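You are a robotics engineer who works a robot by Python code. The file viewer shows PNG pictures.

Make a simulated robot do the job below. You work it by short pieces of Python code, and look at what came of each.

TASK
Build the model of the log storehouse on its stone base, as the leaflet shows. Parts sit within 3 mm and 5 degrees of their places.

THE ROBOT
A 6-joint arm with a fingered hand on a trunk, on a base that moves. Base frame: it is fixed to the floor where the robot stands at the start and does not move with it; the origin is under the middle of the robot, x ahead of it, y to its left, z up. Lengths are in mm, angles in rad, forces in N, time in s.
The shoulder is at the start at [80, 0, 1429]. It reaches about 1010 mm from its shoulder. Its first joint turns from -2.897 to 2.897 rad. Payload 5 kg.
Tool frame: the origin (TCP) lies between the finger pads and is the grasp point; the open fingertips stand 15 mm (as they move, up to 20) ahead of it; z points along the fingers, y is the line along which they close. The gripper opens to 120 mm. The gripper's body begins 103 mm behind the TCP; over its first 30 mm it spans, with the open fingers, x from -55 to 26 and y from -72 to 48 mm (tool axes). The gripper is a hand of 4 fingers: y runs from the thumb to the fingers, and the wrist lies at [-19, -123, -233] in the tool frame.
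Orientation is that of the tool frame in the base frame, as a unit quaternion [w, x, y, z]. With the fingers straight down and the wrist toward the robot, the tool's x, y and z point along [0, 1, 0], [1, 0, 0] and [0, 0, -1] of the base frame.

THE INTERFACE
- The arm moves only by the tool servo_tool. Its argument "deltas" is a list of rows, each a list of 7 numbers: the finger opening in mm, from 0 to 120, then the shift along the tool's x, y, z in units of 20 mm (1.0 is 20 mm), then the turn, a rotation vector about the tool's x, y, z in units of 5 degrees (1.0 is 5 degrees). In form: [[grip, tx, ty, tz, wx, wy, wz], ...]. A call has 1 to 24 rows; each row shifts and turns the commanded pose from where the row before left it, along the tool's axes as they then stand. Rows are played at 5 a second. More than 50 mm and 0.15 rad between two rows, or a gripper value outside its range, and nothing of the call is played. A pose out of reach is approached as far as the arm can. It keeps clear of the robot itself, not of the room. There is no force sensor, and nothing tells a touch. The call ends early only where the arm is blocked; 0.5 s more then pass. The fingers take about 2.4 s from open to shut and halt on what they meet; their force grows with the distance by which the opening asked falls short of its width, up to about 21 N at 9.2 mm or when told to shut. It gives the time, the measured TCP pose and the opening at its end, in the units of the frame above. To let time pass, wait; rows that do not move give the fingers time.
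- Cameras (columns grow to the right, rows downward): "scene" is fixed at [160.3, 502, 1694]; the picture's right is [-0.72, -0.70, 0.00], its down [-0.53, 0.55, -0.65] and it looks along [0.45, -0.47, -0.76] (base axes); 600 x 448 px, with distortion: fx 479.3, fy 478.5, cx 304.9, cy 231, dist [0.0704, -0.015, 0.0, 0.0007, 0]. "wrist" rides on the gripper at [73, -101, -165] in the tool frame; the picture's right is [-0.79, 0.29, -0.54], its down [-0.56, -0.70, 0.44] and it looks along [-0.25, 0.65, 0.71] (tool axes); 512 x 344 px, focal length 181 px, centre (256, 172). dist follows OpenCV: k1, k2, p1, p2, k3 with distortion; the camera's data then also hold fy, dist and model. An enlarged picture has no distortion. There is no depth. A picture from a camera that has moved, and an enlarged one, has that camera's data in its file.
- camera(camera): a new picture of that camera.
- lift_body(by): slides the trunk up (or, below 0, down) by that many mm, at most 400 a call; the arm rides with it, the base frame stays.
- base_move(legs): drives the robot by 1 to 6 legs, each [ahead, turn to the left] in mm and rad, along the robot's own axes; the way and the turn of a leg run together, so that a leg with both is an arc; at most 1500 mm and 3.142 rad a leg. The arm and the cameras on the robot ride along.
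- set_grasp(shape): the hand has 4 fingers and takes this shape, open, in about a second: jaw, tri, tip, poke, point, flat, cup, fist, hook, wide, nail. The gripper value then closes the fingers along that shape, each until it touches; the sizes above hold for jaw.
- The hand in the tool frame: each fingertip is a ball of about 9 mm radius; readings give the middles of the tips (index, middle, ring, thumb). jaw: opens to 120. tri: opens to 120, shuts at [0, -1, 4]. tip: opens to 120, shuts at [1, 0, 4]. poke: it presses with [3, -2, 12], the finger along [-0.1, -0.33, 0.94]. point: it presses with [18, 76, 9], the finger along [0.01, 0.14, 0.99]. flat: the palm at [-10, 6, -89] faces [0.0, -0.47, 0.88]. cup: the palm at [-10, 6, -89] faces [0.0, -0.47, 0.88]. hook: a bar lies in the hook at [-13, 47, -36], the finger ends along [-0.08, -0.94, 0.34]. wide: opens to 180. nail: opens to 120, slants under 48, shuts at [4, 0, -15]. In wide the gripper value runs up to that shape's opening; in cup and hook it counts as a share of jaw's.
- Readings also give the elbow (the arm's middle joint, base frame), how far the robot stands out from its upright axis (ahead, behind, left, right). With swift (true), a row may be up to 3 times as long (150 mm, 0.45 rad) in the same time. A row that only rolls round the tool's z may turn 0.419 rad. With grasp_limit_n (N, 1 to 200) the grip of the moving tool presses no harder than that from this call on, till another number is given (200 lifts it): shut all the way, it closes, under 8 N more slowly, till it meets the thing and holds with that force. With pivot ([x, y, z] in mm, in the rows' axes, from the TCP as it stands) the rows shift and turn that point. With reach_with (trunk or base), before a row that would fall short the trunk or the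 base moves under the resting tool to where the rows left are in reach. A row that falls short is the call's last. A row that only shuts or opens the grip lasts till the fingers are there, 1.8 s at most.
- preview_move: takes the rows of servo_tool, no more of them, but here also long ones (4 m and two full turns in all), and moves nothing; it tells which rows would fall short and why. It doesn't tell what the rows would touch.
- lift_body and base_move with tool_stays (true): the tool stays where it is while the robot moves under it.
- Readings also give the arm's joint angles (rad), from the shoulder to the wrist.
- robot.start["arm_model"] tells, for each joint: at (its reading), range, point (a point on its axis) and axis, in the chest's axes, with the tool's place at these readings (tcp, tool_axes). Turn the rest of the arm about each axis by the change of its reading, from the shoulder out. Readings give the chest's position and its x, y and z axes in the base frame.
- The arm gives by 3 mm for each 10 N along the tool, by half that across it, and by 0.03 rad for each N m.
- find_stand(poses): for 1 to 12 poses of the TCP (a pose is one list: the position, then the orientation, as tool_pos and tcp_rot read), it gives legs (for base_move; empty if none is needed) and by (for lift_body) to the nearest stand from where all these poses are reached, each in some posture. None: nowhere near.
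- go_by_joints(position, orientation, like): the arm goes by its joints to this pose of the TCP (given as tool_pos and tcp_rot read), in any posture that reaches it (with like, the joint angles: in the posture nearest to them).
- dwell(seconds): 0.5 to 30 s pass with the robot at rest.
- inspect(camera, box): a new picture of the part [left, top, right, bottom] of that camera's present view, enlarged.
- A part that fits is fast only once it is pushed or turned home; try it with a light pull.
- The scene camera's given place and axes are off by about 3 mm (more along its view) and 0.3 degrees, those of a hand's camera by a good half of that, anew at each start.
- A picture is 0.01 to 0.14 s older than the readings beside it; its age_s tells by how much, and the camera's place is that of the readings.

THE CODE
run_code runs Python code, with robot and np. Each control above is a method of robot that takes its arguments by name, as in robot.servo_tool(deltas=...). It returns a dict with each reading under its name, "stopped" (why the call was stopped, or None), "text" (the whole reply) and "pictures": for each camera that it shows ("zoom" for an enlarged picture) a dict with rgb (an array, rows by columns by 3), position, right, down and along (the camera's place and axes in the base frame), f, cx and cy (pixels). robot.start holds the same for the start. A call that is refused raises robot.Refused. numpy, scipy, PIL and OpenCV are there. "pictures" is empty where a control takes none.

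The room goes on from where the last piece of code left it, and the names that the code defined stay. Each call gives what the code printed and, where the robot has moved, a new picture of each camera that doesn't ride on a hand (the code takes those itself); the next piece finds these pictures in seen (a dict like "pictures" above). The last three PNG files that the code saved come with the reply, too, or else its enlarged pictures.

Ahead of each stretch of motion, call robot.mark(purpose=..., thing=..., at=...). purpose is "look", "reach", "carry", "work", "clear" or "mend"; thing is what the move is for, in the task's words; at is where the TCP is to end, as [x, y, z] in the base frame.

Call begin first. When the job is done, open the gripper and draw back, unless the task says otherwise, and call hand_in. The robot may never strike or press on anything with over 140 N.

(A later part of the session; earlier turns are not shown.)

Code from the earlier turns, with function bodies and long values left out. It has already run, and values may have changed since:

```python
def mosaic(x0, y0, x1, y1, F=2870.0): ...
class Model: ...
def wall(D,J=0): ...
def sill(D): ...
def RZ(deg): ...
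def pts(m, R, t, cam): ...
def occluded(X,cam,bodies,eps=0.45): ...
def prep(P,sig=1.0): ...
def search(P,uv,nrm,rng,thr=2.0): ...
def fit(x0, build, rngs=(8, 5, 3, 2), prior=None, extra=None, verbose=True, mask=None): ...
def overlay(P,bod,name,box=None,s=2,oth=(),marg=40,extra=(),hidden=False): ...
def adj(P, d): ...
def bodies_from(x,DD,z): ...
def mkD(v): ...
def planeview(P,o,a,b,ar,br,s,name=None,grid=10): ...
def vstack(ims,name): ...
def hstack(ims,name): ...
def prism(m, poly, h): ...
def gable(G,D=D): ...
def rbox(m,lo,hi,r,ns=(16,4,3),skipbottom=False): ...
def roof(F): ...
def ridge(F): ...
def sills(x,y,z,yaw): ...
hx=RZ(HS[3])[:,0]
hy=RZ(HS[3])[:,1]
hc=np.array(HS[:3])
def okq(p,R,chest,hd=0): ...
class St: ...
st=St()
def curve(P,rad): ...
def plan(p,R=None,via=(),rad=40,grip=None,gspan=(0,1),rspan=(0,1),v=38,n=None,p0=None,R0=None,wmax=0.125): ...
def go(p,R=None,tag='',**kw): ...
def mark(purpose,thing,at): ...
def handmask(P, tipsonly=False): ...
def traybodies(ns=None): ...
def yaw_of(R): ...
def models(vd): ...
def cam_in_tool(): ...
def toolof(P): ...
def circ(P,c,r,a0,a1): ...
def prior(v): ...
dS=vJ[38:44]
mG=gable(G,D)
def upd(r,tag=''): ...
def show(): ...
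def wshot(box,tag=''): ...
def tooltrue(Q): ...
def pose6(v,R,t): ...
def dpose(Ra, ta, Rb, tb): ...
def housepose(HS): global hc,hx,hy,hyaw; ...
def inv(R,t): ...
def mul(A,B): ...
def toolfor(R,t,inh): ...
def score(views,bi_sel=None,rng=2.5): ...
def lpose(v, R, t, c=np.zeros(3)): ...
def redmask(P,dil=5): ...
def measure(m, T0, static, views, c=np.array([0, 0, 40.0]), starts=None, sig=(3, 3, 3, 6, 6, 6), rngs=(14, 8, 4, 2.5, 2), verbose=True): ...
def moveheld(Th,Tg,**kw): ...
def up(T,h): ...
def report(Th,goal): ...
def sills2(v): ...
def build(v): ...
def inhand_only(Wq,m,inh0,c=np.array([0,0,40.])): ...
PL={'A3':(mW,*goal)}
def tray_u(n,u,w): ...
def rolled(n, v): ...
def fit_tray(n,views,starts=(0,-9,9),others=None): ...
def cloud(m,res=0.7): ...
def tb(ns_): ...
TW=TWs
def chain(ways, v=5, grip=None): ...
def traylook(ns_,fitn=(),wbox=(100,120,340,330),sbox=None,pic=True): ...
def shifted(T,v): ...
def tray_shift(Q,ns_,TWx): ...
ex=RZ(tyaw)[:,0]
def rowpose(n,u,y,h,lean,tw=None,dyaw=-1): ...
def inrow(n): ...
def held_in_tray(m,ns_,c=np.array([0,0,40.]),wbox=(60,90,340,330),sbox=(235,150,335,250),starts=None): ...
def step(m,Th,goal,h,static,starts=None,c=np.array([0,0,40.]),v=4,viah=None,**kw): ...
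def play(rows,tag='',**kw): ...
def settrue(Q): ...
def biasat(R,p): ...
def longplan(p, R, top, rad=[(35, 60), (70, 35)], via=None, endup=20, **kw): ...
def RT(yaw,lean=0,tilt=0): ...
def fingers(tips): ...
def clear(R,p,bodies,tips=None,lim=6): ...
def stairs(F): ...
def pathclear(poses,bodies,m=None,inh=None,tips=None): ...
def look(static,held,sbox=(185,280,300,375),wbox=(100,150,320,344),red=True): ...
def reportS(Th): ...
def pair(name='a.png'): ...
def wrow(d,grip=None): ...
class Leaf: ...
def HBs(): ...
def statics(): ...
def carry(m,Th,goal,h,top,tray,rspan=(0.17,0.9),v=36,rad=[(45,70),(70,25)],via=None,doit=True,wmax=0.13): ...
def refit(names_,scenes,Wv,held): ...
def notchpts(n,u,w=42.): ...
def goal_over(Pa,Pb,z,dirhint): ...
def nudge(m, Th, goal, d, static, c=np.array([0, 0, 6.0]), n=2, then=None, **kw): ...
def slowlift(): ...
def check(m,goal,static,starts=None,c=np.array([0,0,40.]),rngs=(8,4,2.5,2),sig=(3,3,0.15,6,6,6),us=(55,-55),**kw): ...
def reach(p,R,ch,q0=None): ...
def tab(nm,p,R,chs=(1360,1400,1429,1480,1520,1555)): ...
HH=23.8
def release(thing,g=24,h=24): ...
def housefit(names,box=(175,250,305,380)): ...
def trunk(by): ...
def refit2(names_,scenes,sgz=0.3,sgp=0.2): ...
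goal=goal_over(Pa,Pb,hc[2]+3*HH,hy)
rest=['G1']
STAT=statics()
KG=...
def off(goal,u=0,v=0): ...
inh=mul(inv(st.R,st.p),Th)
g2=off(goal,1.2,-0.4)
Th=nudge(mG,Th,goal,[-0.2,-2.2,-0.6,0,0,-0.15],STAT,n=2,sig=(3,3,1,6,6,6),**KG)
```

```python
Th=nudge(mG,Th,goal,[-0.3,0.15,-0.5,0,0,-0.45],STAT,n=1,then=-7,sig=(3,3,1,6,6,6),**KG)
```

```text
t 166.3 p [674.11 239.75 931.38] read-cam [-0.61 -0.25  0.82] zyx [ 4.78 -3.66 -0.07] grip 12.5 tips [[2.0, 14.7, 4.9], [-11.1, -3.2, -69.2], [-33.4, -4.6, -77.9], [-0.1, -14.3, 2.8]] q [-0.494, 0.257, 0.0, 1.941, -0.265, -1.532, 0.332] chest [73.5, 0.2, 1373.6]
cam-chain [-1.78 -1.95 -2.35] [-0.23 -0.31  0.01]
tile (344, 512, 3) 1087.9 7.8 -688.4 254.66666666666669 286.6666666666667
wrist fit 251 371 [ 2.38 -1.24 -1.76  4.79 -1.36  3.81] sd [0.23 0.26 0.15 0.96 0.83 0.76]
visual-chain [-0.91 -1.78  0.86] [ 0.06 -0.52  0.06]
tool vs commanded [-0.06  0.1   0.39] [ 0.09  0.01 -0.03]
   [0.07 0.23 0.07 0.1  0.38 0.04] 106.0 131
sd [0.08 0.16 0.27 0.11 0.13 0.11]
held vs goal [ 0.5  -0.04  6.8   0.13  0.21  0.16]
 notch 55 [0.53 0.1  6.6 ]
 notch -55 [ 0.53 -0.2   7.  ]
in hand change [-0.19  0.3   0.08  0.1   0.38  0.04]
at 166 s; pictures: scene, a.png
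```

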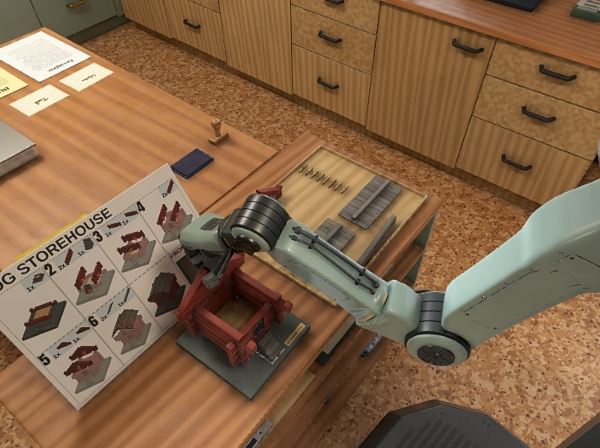

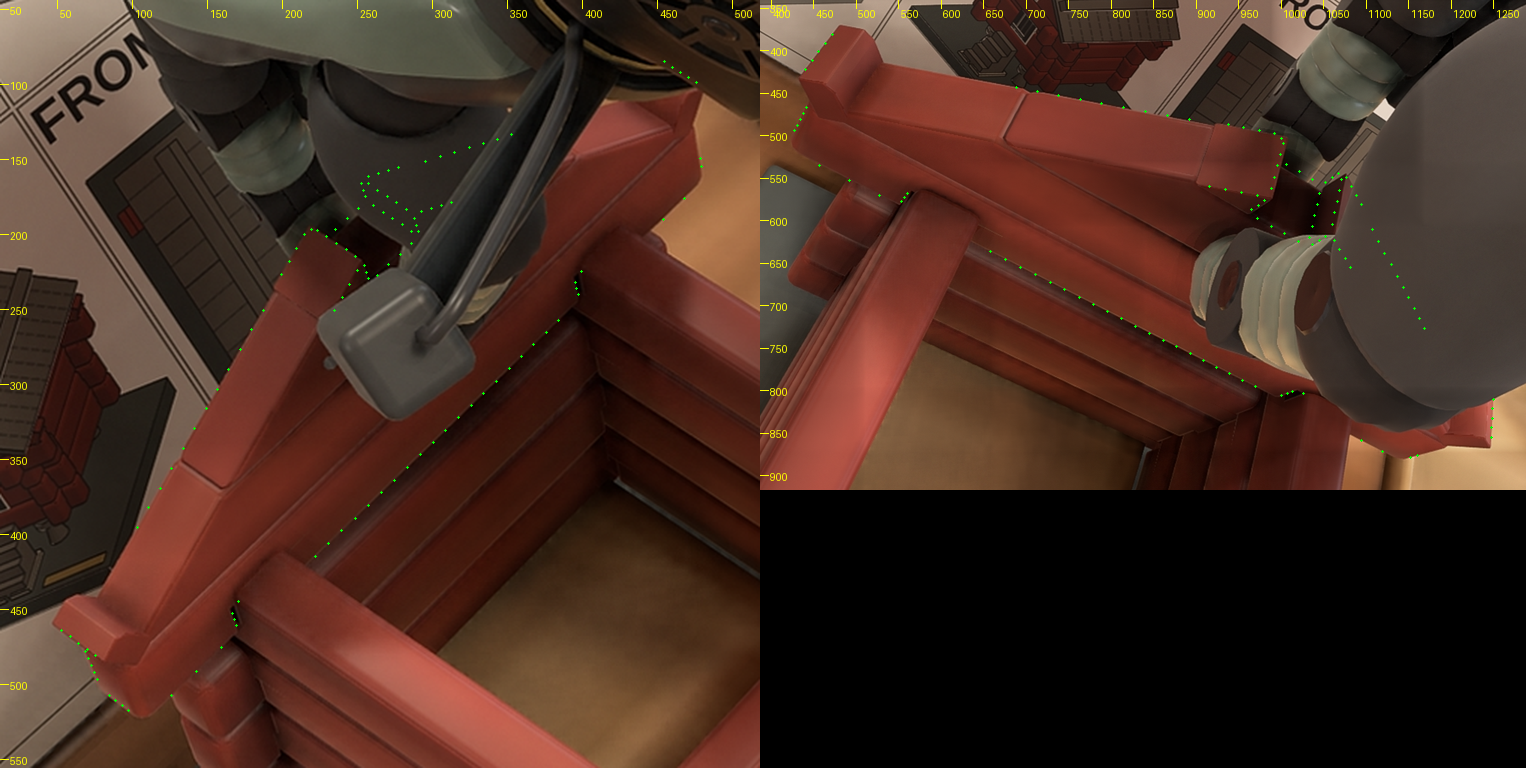

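```python
st.inh=mul(inv(st.R,st.p),Th)
play(chain([(st.R,st.p+hx*0.5+[0,0,-7.2])],v=2.6))
Th=check(mG,goal,STAT,sig=(3,3,1,6,6,6),**KG)
```

```text
t 167.1 p [675.11 239.82 928.68] read-cam [ 0.39 -0.32 -0.48] zyx [ 4.87 -3.66 -0.07] grip 12.5 tips [[2.0, 14.7, 4.9], [-11.1, -3.2, -69.2], [-33.4, -4.6, -77.9], [-0.1, -14.3, 2.8]] q [-0.49, 0.253, 0.0, 1.929, -0.264, -1.517, 0.333] chest [73.4, 0.2, 1373.7]
cam-chain [-1.22 -1.94  2.15] [-0.23 -0.31  0.1 ]
tile (344, 512, 3) 1087.9 7.8 -688.4 254.66666666666669 286.6666666666667
wrist fit 250 370 [ 0.66  1.04  0.19  3.09 -0.86  5.06] sd [0.23 0.26 0.15 0.97 0.84 0.76]
visual-chain [-1.15 -2.46  1.89] [ 0.07 -0.48  0.02]
tool vs commanded [-0.31 -0.68  1.03] [ 0.    0.04 -0.03]
   [ 0.03 -0.16 -0.36 -0.04 -0.25  0.14] 105.7 131
sd [0.08 0.17 0.29 0.11 0.14 0.1 ]
held vs goal [ 0.08 -0.29  0.27  0.13 -0.05  0.26]
 notch 55 [ 0.07 -0.05  0.32]
 notch -55 [ 0.07 -0.56  0.22]
in hand change [ 0.2  -0.19 -0.36 -0.04 -0.25  0.14]
at 167 s; pictures: scene, a.png
```

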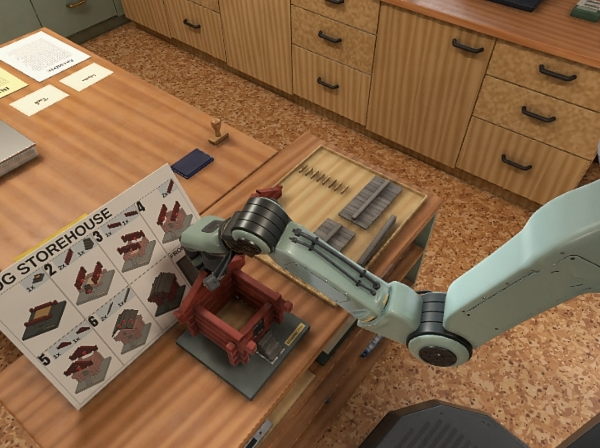

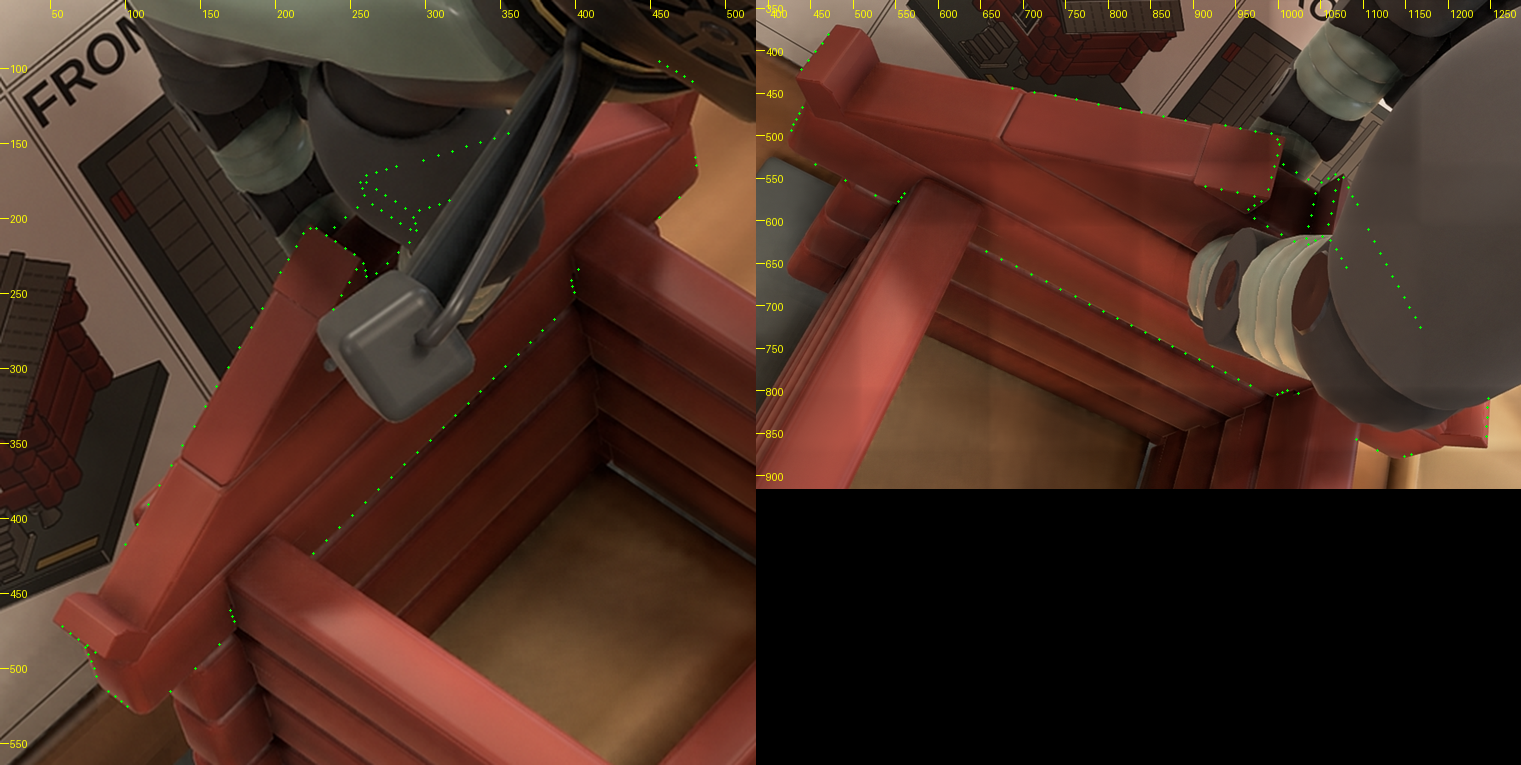

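```python
PL['G2']=(mG,Th[0],np.r_[Th[1][:2],goal[1][2]])
Rh,ph=rowpose('G1',0,0,58+36,-4,dyaw=-1.5)
release('plain gable (step 5)',g=28,h=30)
mark('reach','gable with hatch (step 5)',rowpose('G1',0,0,58,-4)[1])
rows=longplan(ph,Rh,972,via=[np.r_[st.cmd[1][:2],974],np.r_[ph[:2]+[-20,60],940]],rad=[(12,50),(90,50)],v=40)
o=pathclear(plan.poses,{**HBs(),**tb(rest)}); print(o)
if min(o.values(),default=99)>4:
    play(rows,'to G1'); st.pred=st.next
    Wv=traylook(rest,[],wbox=(100,100,400,344))
    print(inrow('G1'))
    SH=housefit(['A2','B2','G2'],box=(165,230,310,380))
```

```text
t 169.4 p [674.76 238.78 956.24] read-cam [0.64 0.92 0.26] zyx [ 4.83 -3.65 -0.13] grip 27.6 tips [[0.8, 23.0, 4.9], [-11.4, -3.9, -56.4], [-33.0, -8.1, -66.1], [-0.6, -24.0, 2.5]] q [-0.49, 0.288, 0.0, 1.972, -0.262, -1.592, 0.312] chest [73.4, 0.2, 1373.6]
cam-chain [-1.82 -3.01 -0.29] [-0.29 -0.31  0.06]
13 every row is in reach bias [-1.34 -3.86  1.86]
{'i-G2': 17.0, 't-G2': 12.7, 'i-G1': 14.3, 't-G1': 9.7}
t 172.5 p [851.57 -27.67 855.47] read-cam [ 0.73 -2.73  0.33] zyx [ 5.   -4.03 -0.05] grip 27.6 tips [[0.8, 23.0, 4.9], [-11.4, -3.9, -56.4], [-33.0, -8.1, -66.1], [-0.6, -24.0, 2.5]] q [0.11, 0.492, 0.0, 1.326, 0.141, -1.117, -0.209] chest [73.4, -0.0, 1373.6]
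cam-chain [-1.62  0.02  1.76] [-0.37 -0.15 -0.27]
tile (344, 512, 3) 1087.9 -352.3 -688.4 314.6666666666667 286.6666666666667
n 91 rms 0.33 per view [(0, 0, 85)]
cam [ 2.25  0.48  0.07  0.98 -3.3  -0.29] [0.73 0.48 0.44 1.87 2.72 1.45]
visual-chain [-1.21 -1.4   2.45] [-0.24 -0.08 -0.14]
tool vs commanded [0.13 2.47 0.59] [ 0.07  0.05 -0.1 ]
[ 2.44  0.42 94.6 ]
n 354 rms 0.34 per view [(0, 0, 109), (0, 1, 105), (0, 2, 116)]
[0. 0. 0. 0. 0. 0.]
A2 [ 0.1  -0.52  0.   -0.06 -0.02  0.35] sd [0.19 0.11 0.29 0.15 0.12 0.06]
B2 [-0.04 -0.03 -0.   -0.04 -0.01  0.01] sd [0.21 0.15 0.29 0.18 0.15 0.09]
G2 [-0.27 -0.1   0.08 -0.04  0.08 -0.11] sd [0.15 0.18 0.28 0.1  0.09 0.09]
A3 0.45 55.11 0.06 [-171.87    0.33   -0.22]
A1 0.68 -55.69 -0.03 [-172.13    0.11    0.27]
ST -89.55 -1.1 -25.6 [7.83 0.   0.  ]
B1 54.31 0.04 24.18 [97.37  0.09 -0.34]
B3 -55.99 -0.45 23.9 [97.38  0.05  0.31]
A2 -0.31 54.75 47.66 [-171.52    0.18   -0.12]
B2 -1.53 -54.74 47.6 [-171.98    0.06   -0.54]
G2 54.42 -0.48 71.48 [97.32  0.03  0.09]
at 172 s; pictures: scene, a.png, z1.png
```

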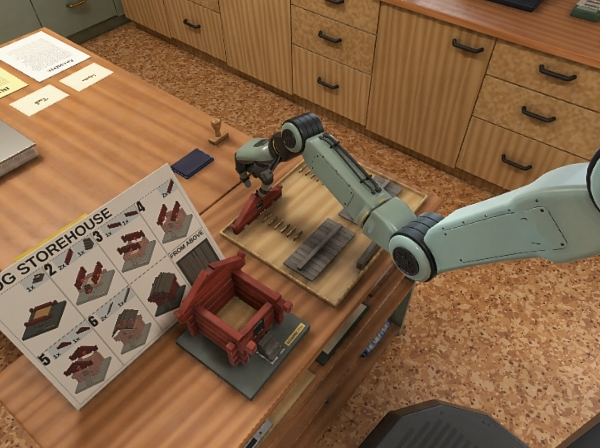

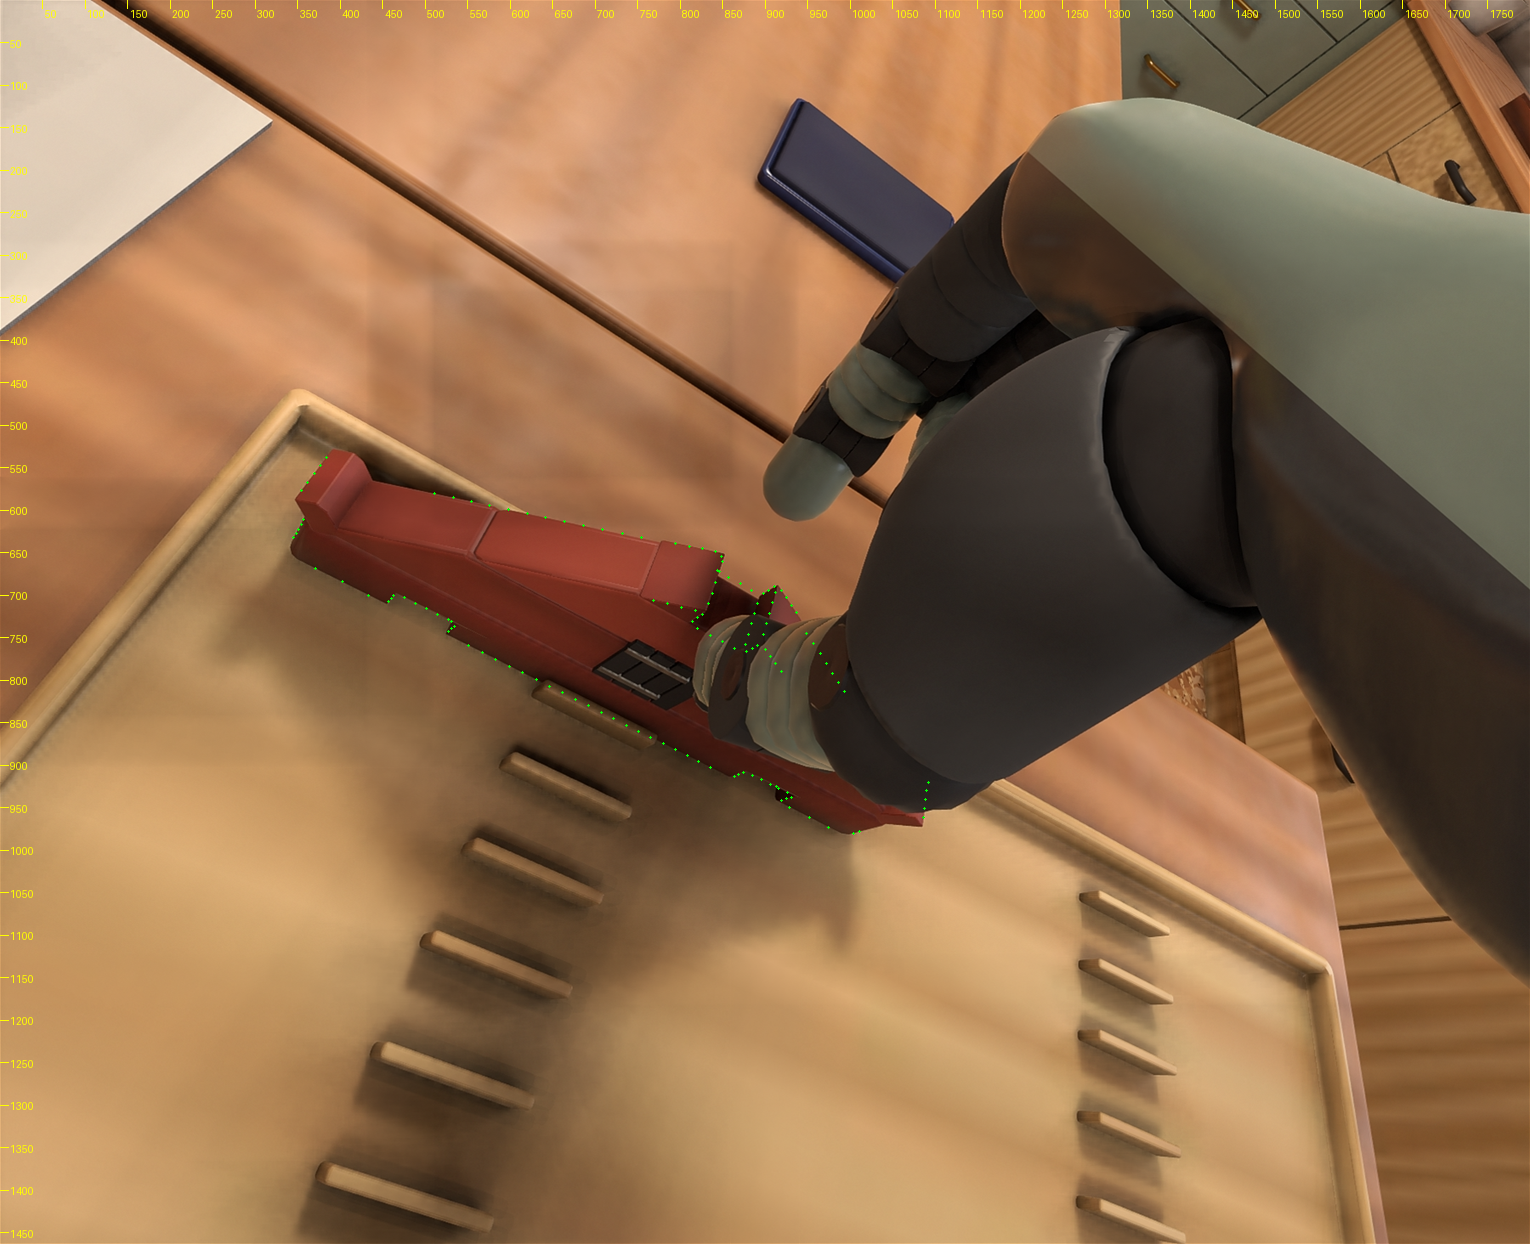

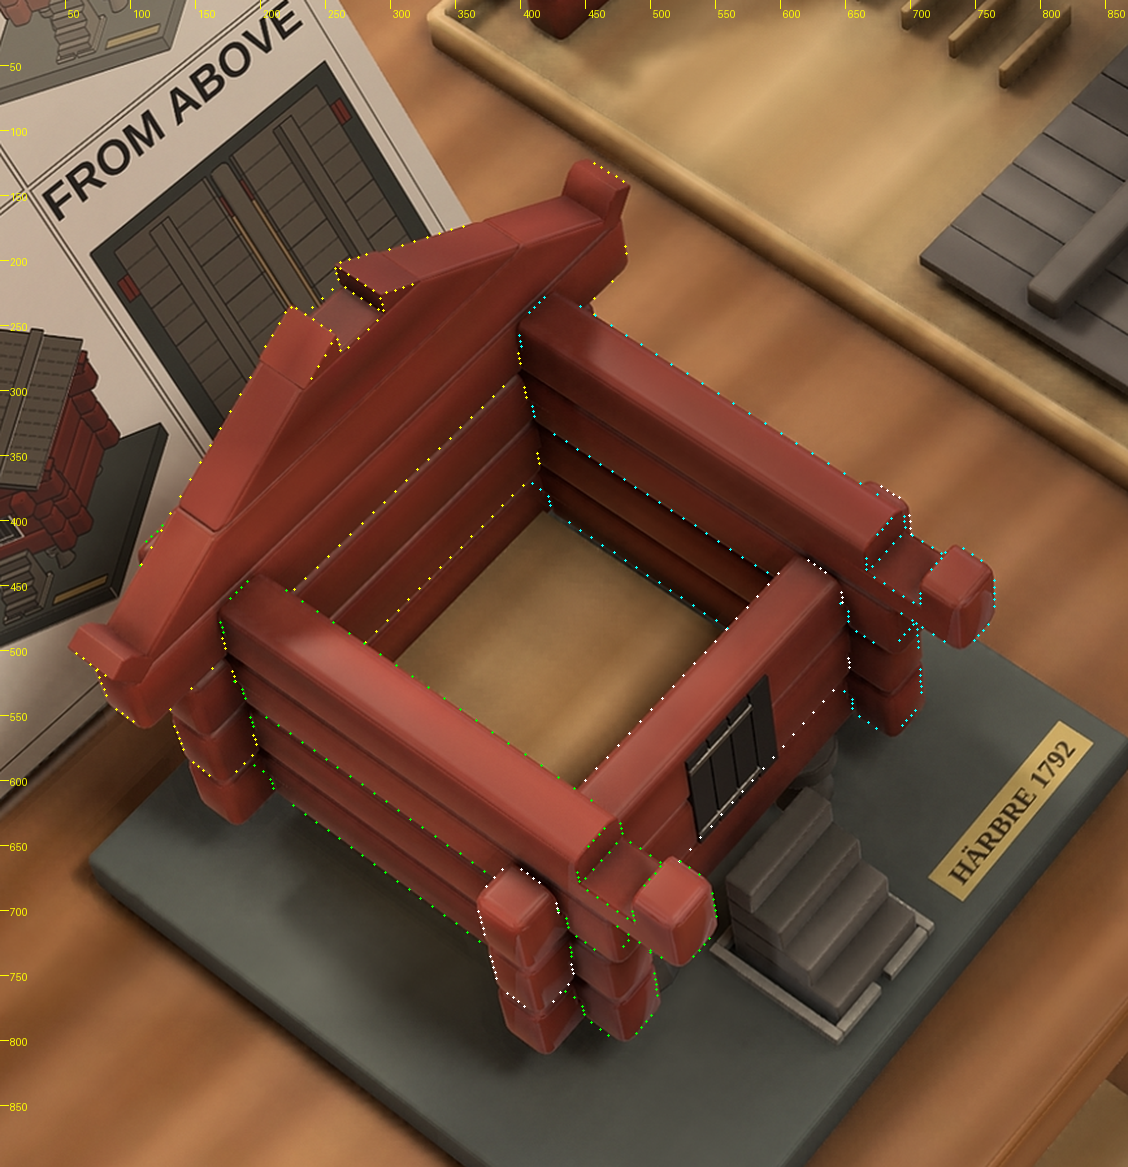

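```python
R,p=rowpose('G1',1.4,0.6,59.5,-4,dyaw=-1.5)
play(chain([(R,p+[0,0,20]),(R,p)],v=8.5,grip=25),'down')
Wv=traylook(rest,[],wbox=(100,100,400,344),pic=False); print(inrow('G1'), clear(st.R,st.p,tb(rest)))
```

```text
t 173.9 p [852.51 -30.61 821.16] read-cam [-1.41 -1.49 -0.26] zyx [ 5.   -4.01  0.01] grip 24.5 tips [[0.7, 20.8, 4.6], [-11.4, -3.9, -56.4], [-33.0, -8.1, -66.1], [0.1, -22.6, 2.9]] q [0.115, 0.487, 0.0, 1.236, 0.152, -1.023, -0.23] chest [73.4, -0.0, 1373.6]
cam-chain [-0.93 -2.06  2.55] [-0.23 -0.09 -0.38]
tile (344, 512, 3) 1087.9 -352.3 -688.4 314.6666666666667 286.6666666666667
n 63 rms 0.35 per view [(0, 0, 57)]
cam [ 2.04 -0.44 -0.16 -2.65  0.02 -0.77] [0.96 0.57 0.55 2.77 4.6  2.06]
visual-chain [-0.53 -3.65  3.85] [-0.31  0.03 -0.44]
tool vs commanded [ 0.63 -2.11  1.4 ] [-0.07  0.11 -0.3 ]
[-0.77  0.98 60.9 ] {'i-G1': 5.6, 't-G1': 2.8}
at 174 s; pictures: scene, 1878_zoom.png, 1879_zoom.png, 1880_zoom.png
```

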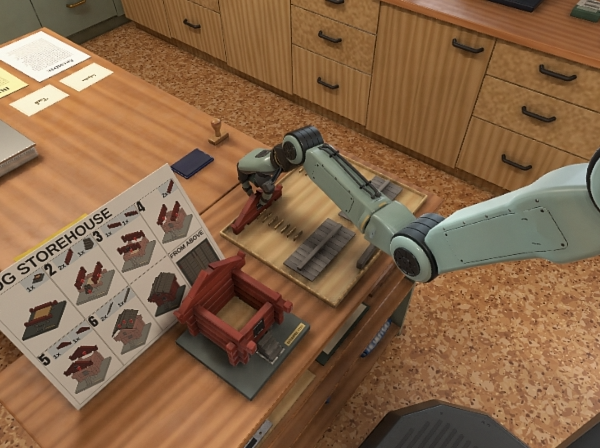

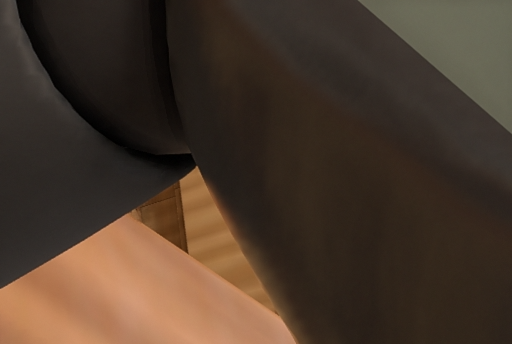

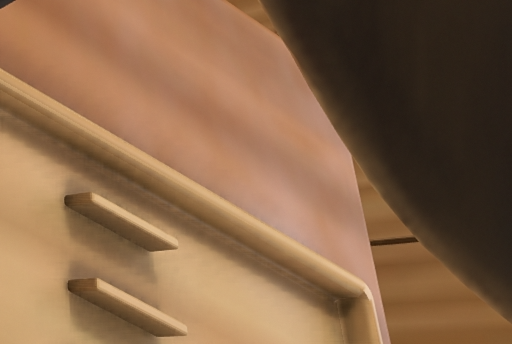

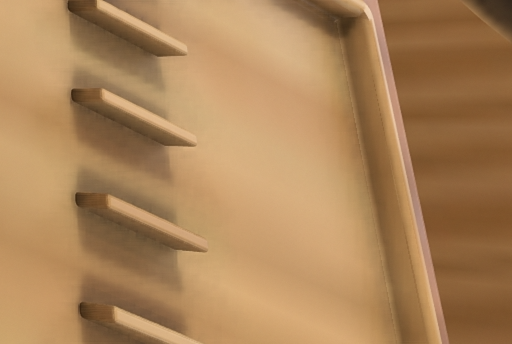

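```python
play([[17,*(st.R.T@(-ex*0.5+[0,0,-0.5])/20),0,0,0],[3,0,0,0,0,0,0],[3,0,0,0,0,0,0]],'close',grasp_limit_n=12)
st.p,st.R=tooltrue(Wv); st.p=st.p-ex*0.5+[0,0,-0.5]
st.inh=mul(inv(st.R,st.p),TW['G1'])
Pa,Pb=notchpts('A2',79.93),notchpts('B2',79.93)
goal=goal_over(Pa,Pb,hc[2]+3*HH,hy); print(goal[1], hx@(goal[1]-hc), hy@(goal[1]-hc), np.degrees(np.arctan2(goal[0][1,0],goal[0][0,0])))
mark('carry','gable with hatch (step 5)',toolfor(*goal,st.inh)[1])
slowlift(); st.R,st.p=st.pred
rest=[]
Sv=adj(mosaic(215,150,310,245),dS); Sv['mask']=~redmask(Sv)
Th=measure(mG,mul(st.pred,st.inh),[],[Sv],sig=(2,2,1,4,2,4))
overlay(Sv,[(mG,*Th)],'a.png',box=[0,0,Sv['rgb'].shape[1],Sv['rgb'].shape[0]],s=1.5)
print('vs tray pose',dpose(*Th,*TW['G1']))
```

```text
t 175.6 p [851.41 -31.21 821.56] read-cam [ 0.39 -0.39 -0.06] zyx [ 4.97 -3.98 -0.04] grip 16.7 tips [[2.9, 13.8, 3.9], [-10.9, -3.5, -67.4], [-32.8, -6.5, -74.6], [0.9, -16.0, 3.0]] q [0.113, 0.487, 0.0, 1.236, 0.152, -1.023, -0.229] chest [73.3, 0.1, 1373.6]
cam-chain [-1.53 -2.6   3.45] [-0.28 -0.06 -0.41]
notch distance 109.15
[541.52 222.88 866.97] -80.93486171579396 -0.8146360645082348 97.2348874190067
t 176.9 p [850.51 -31.19 836.61] read-cam [ 0.49  1.29 -1.31] zyx [ 5.47 -4.03 -0.08] grip 16.4 tips [[2.9, 13.8, 3.9], [-11.0, -3.2, -69.2], [-32.3, -6.5, -77.5], [0.9, -16.0, 3.0]] q [0.115, 0.485, 0.0, 1.279, 0.154, -1.063, -0.23] chest [73.3, 0.1, 1373.6]
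cam-chain [-2.43 -2.5   3.5 ] [-0.32 -0.12  0.08]
   [ 0.9   2.04 -0.85 -0.9  -0.13  2.04] 110.9 131
sd [0.72 0.73 1.04 0.14 0.12 0.11]
vs tray pose [ 1.    1.39 14.16 -0.9  -0.13  2.04]
at 177 s; pictures: scene, a.png
```

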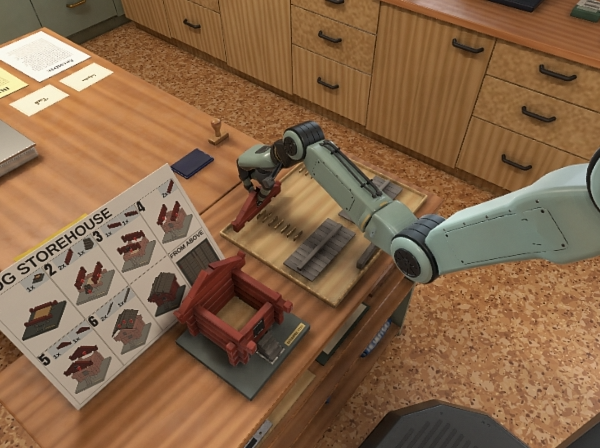

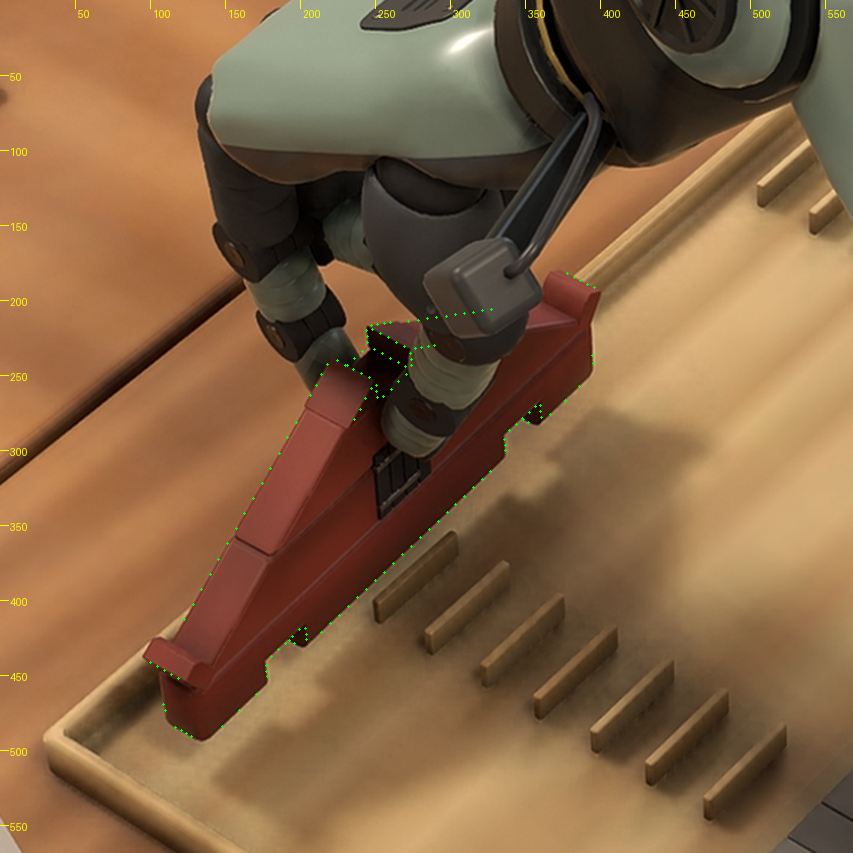

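```python
STAT=statics()
Th0=lpose(np.array([0.3,0.5,0,-0.2,0,0.4]),*mul((st.R,st.p),st.inh),np.array([0,0,60.]))
Rh,ph=toolfor(*up(goal,29),mul(inv(st.R,st.p),Th0))
via=[np.r_[st.cmd[1][:2],885],np.array([590,40,972.]),np.r_[ph[:2],972]]
if carry(mG,Th0,goal,29,972,['R1','R2','RD'],via=via,rad=[(35,60),(120,90),(60,13)],v=36):
    KG=dict(sbox=(195,255,320,375),wbox=(90,110,340,344))
    Th=check(mG,goal,STAT,sig=(3,3,3,6,6,6),**KG)
```

```text
20 every row is in reach bias [ 0.05 -2.4   0.35]
{'part-B2': 8.3, 'part-A2': 8.4}
t 181.4 p [543.17 221.03 958.68] read-cam [-1.97  0.87  0.42] zyx [ 4.76 -3.61 -0.23] grip 17.6 tips [[2.9, 13.8, 3.9], [-11.0, -3.2, -69.2], [-32.7, -4.5, -78.5], [0.9, -15.9, 2.1]] q [-0.639, 0.035, 0.0, 2.334, -0.358, -1.731, 0.384] chest [73.4, 0.1, 1373.6]
cam-chain [-0.04 -1.81 -0.87] [-0.35 -0.44 -0.18]
tile (344, 512, 3) 1087.9 7.8 -688.4 254.66666666666669 286.6666666666667
wrist fit 326 405 [-0.38  0.98 -0.14  2.06 -1.31  0.14] sd [0.28 0.32 0.14 0.95 0.87 0.58]
visual-chain [-0.64 -1.65 -1.47] [-0.26 -0.49 -0.08]
tool vs commanded [-0.69  0.75 -1.82] [-0.07 -0.08 -0.08]
   [ 0.61  0.05 -0.05  0.46 -0.55 -1.17] 120.1 151
sd [0.09 0.19 0.35 0.1  0.17 0.11]
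held vs goal [ 1.75  0.87 27.13  0.39 -0.47 -1.25]
 notch 55 [ 1.68 -0.37 27.58]
 notch -55 [ 1.71  2.03 26.68]
in hand change [ 1.    0.37 -0.04  0.46 -0.55 -1.17]
at 181 s; pictures: scene, a.png
```

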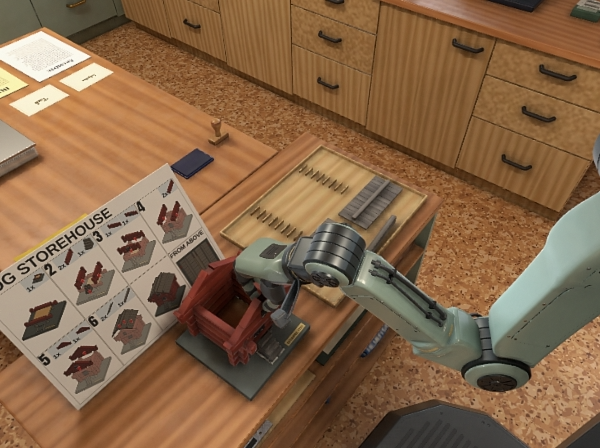

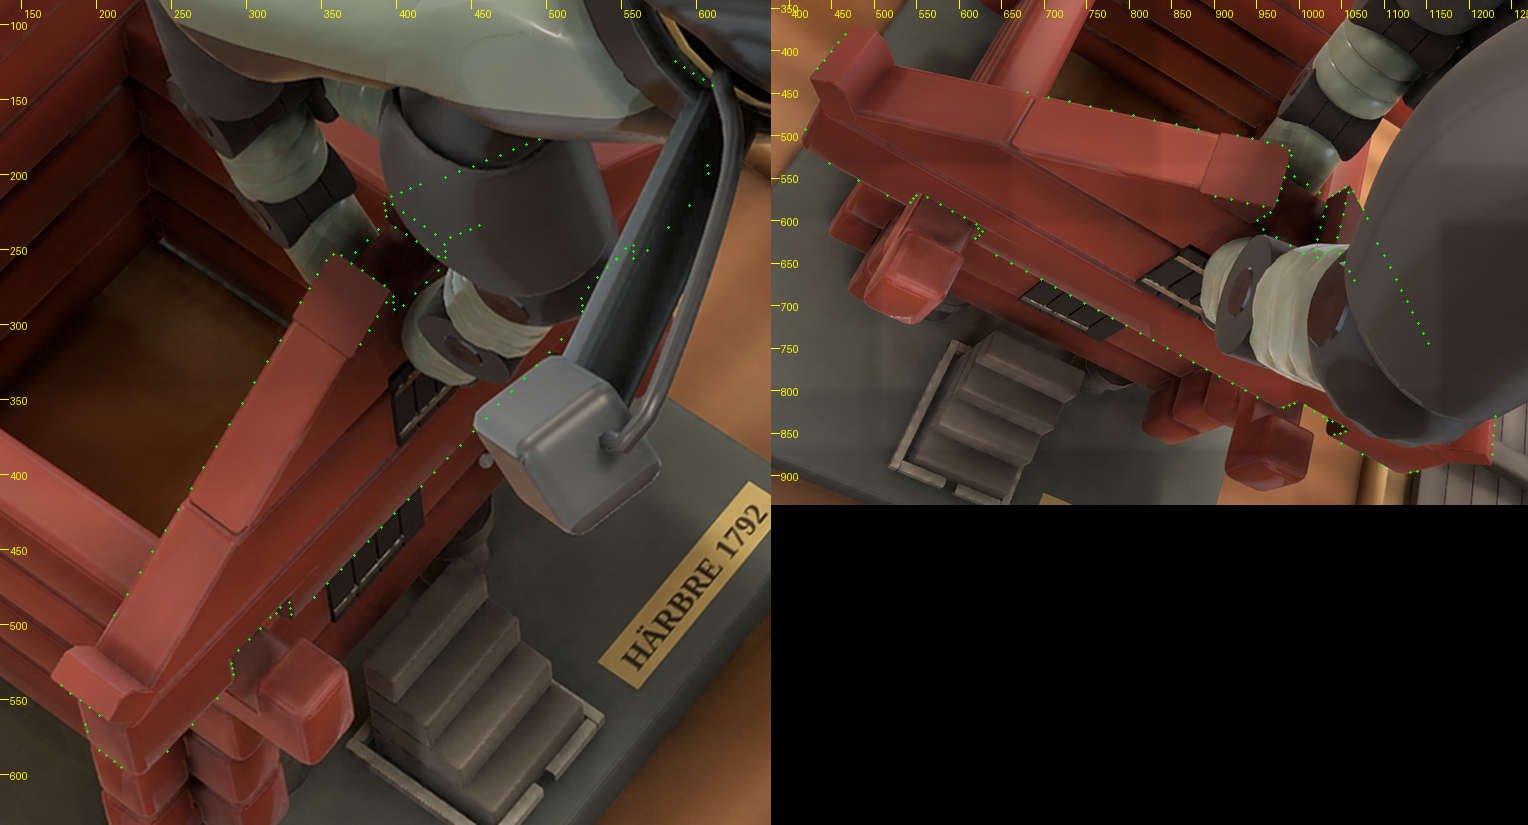

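```python
inh=mul(inv(st.R,st.p),Th); g2=off(goal,0.7,-0.2)
play(chain([toolfor(*up(g2,22),inh),toolfor(*up(g2,14.5),inh)],v=4)); st.inh=inh
Th=check(mG,goal,STAT,sig=(3,3,1,6,6,6),**KG)
```

```text
t 182.7 p [543.72 220.88 946.12] read-cam [-0.92  0.42  1.18] zyx [ 5.9  -3.82 -0.62] grip 17.6 tips [[2.9, 13.8, 3.9], [-11.0, -3.2, -69.2], [-32.7, -4.5, -78.5], [0.9, -15.9, 2.1]] q [-0.635, 0.009, 0.0, 2.313, -0.349, -1.681, 0.38] chest [73.5, 0.1, 1373.6]
cam-chain [-0.15 -1.62 -0.83] [-0.3  -0.25 -0.31]
tile (344, 512, 3) 1087.9 7.8 -688.4 254.66666666666669 286.6666666666667
wrist fit 321 402 [ 0.72  0.57 -0.14  3.27 -0.65  2.95] sd [0.27 0.29 0.13 0.89 0.85 0.57]
visual-chain [ 0.07 -1.92 -0.51] [-0.09 -0.4  -0.3 ]
tool vs commanded [ 0.6  -0.21  0.94] [ 0.16  0.09 -0.22]
   [-0.02  0.16  0.23  0.01  0.15 -0.06] 128.5 159
sd [0.08 0.14 0.28 0.1  0.13 0.08]
held vs goal [ 0.5  -0.54 15.68  0.08 -0.03 -0.28]
 notch 55 [ 0.49 -0.82 15.71]
 notch -55 [ 0.49 -0.28 15.66]
in hand change [-0.12  0.16  0.23  0.01  0.15 -0.06]
at 183 s; pictures: scene, a.png
```

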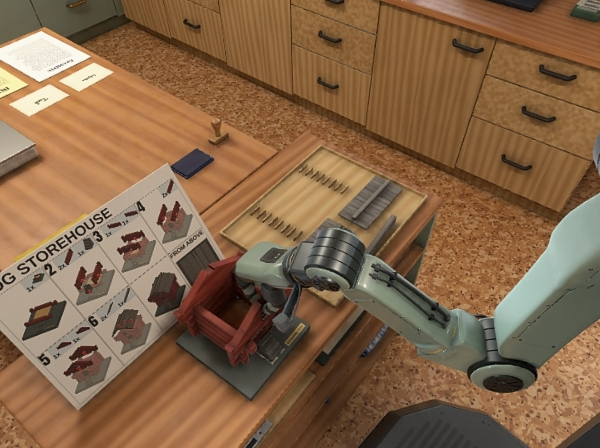

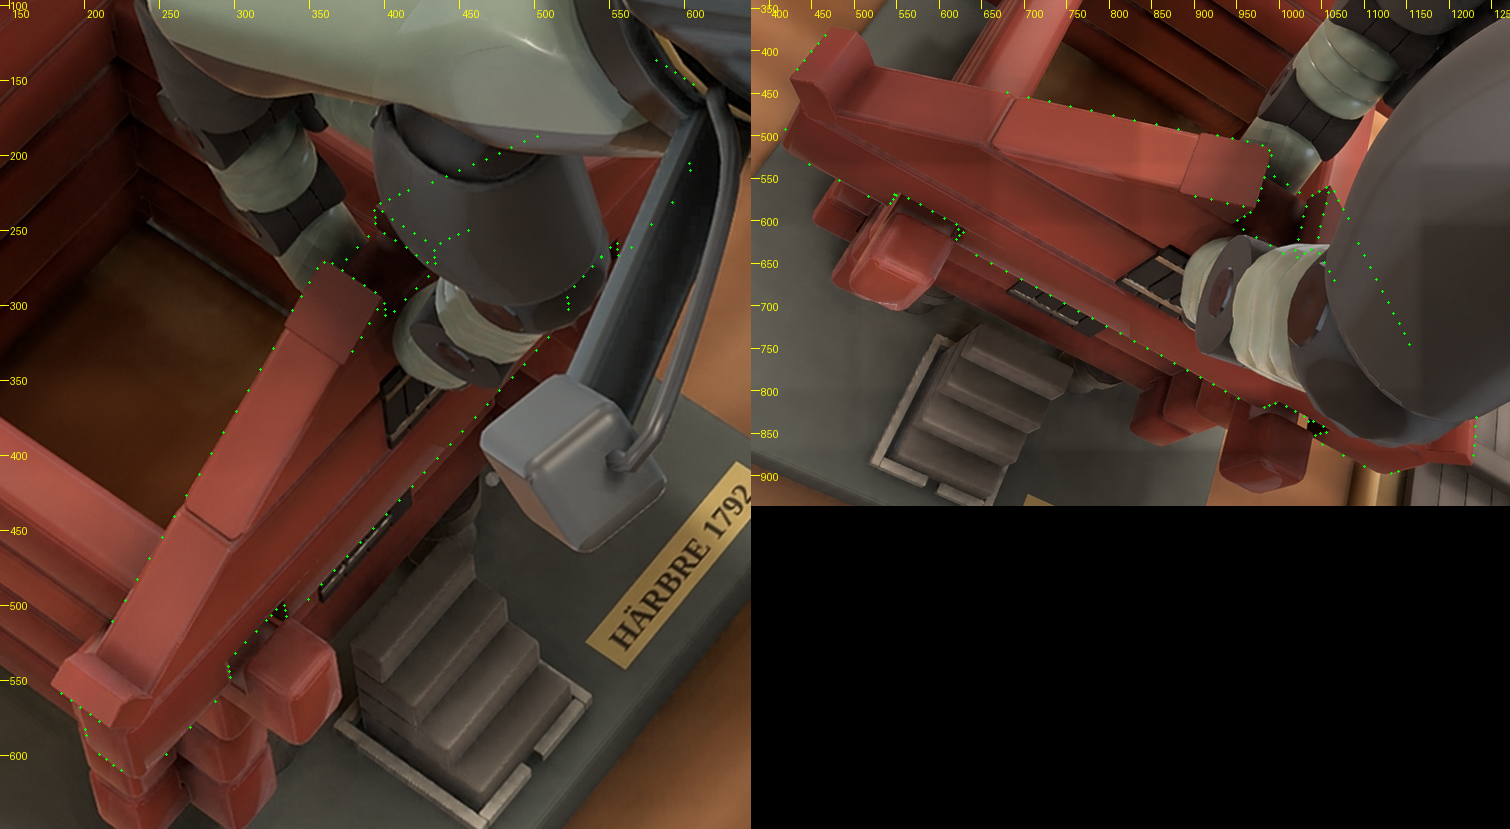

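```python
Th=nudge(mG,Th,goal,[-0.3,0.3,-1.7,0,0,0.2],STAT,n=1,then=-6,sig=(3,3,1,6,6,6),**KG)
```

```text
t 183.5 p [540.92 219.58 939.1 ] read-cam [0.48 0.12 1.2 ] zyx [ 6.38 -3.79 -0.51] grip 16.1 tips [[2.9, 13.8, 3.9], [-11.0, -3.2, -69.2], [-32.7, -4.5, -78.5], [1.3, -16.3, 2.9]] q [-0.632, -0.007, 0.0, 2.306, -0.342, -1.655, 0.379] chest [73.4, 0.2, 1373.6]
cam-chain [-2.64 -2.61 -0.15] [-0.19 -0.2  -0.03]
tile (344, 512, 3) 1087.9 7.8 -688.4 254.66666666666669 286.6666666666667
wrist fit 304 388 [-0.32 -0.64  1.47  4.05  1.71  2.58] sd [0.3  0.33 0.15 1.02 0.93 0.61]
visual-chain [-0.6  -1.91 -0.59] [-0.07 -0.47 -0.04]
tool vs commanded [-0.72  0.01 -0.07] [ 0.03 -0.07  0.26]
   [-0.6  -0.41  0.01 -0.83  0.83  0.6 ] 111.4 145
sd [0.09 0.17 0.34 0.1  0.16 0.1 ]
held vs goal [-0.86 -0.59  7.93 -0.83  0.78  0.78]
 notch 55 [-0.78  0.24  7.17]
 notch -55 [-0.76 -1.24  8.69]
in hand change [-1.17 -1.    0.02 -0.83  0.83  0.6 ]
at 184 s; pictures: scene, a.png
```

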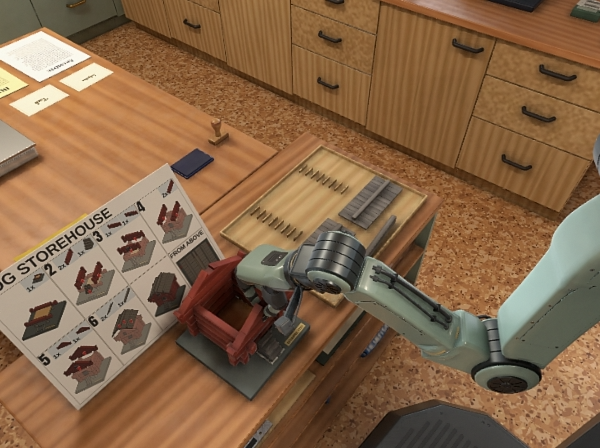

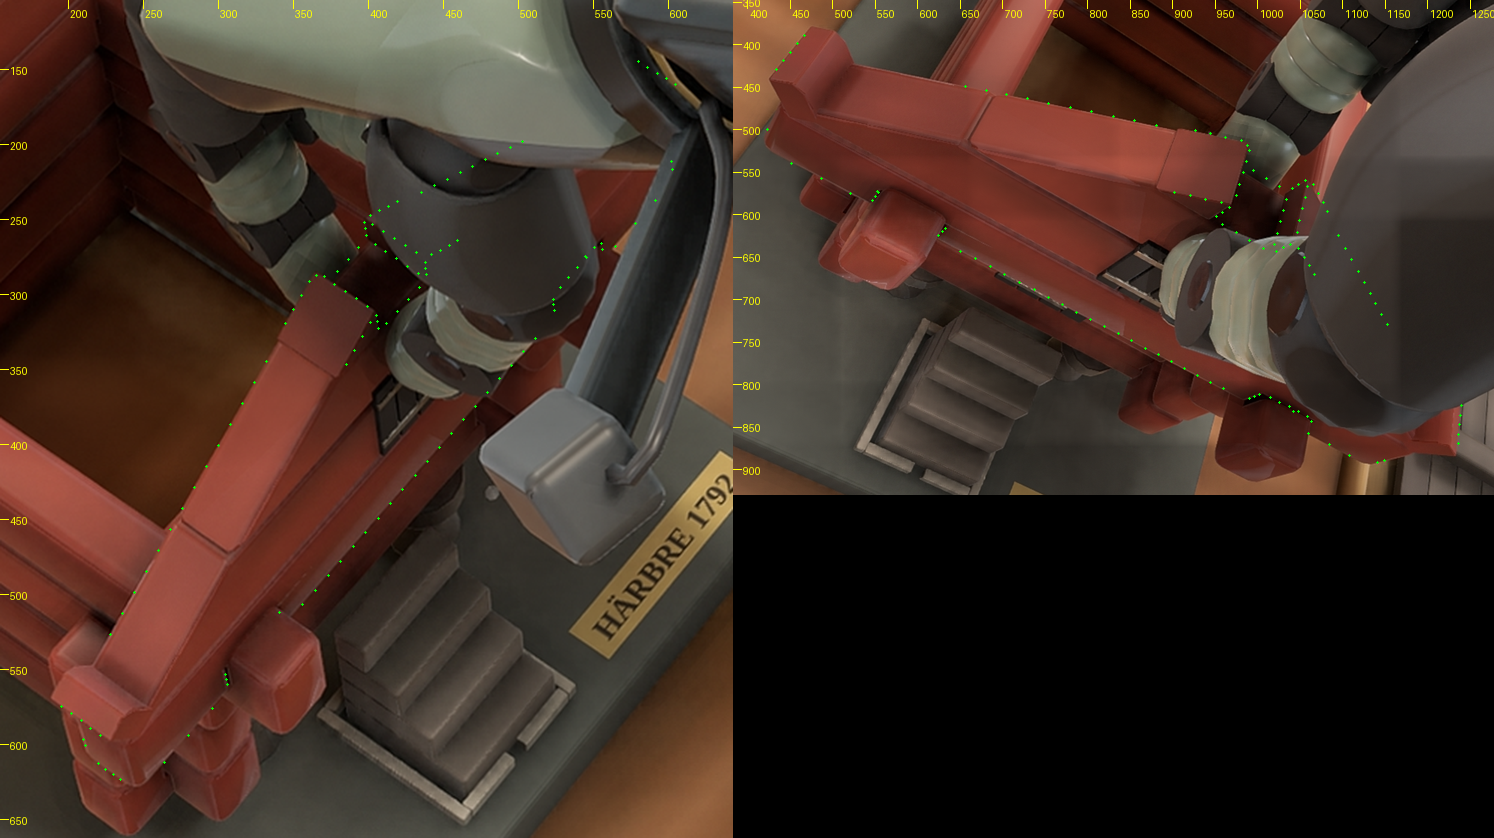

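```python
Th=nudge(mG,Th,goal,[0.3,0,-2.0,0,0,-0.3],STAT,n=1,then=-5.8,sig=(3,3,1,6,6,6),**KG)
```

```text
t 184.4 p [541.36 220.75 931.93] read-cam [ 0.74 -0.15  0.47] zyx [ 5.86 -3.79 -0.53] grip 16.1 tips [[2.9, 13.8, 3.9], [-11.0, -3.2, -69.2], [-32.7, -4.5, -78.5], [1.3, -16.3, 2.9]] q [-0.635, -0.016, 0.0, 2.292, -0.349, -1.637, 0.394] chest [73.4, 0.1, 1373.6]
cam-chain [-2.09 -1.73  0.48] [-0.21 -0.21 -0.25]
tile (344, 512, 3) 1087.9 7.8 -688.4 254.66666666666669 286.6666666666667
wrist fit 281 351 [0.23 0.85 1.56 3.58 1.72 2.01] sd [0.27 0.3  0.15 0.94 0.86 0.64]
visual-chain [-0.77 -2.5  -0.45] [-0.12 -0.45 -0.26]
tool vs commanded [-0.23 -0.58  0.14] [-0.05  0.02 -0.22]
   [ 0.24 -0.27 -0.53 -0.08 -1.13  0.5 ] 107.9 137
sd [0.09 0.21 0.42 0.1  0.2  0.12]
held vs goal [-0.13 -0.59 -0.26 -0.87 -0.29  0.77]
 notch 55 [-0.17  0.25  0.01]
 notch -55 [-0.16 -1.24 -0.54]
in hand change [ 1.03 -0.32 -0.53 -0.08 -1.13  0.5 ]
at 184 s; pictures: scene, a.png
```

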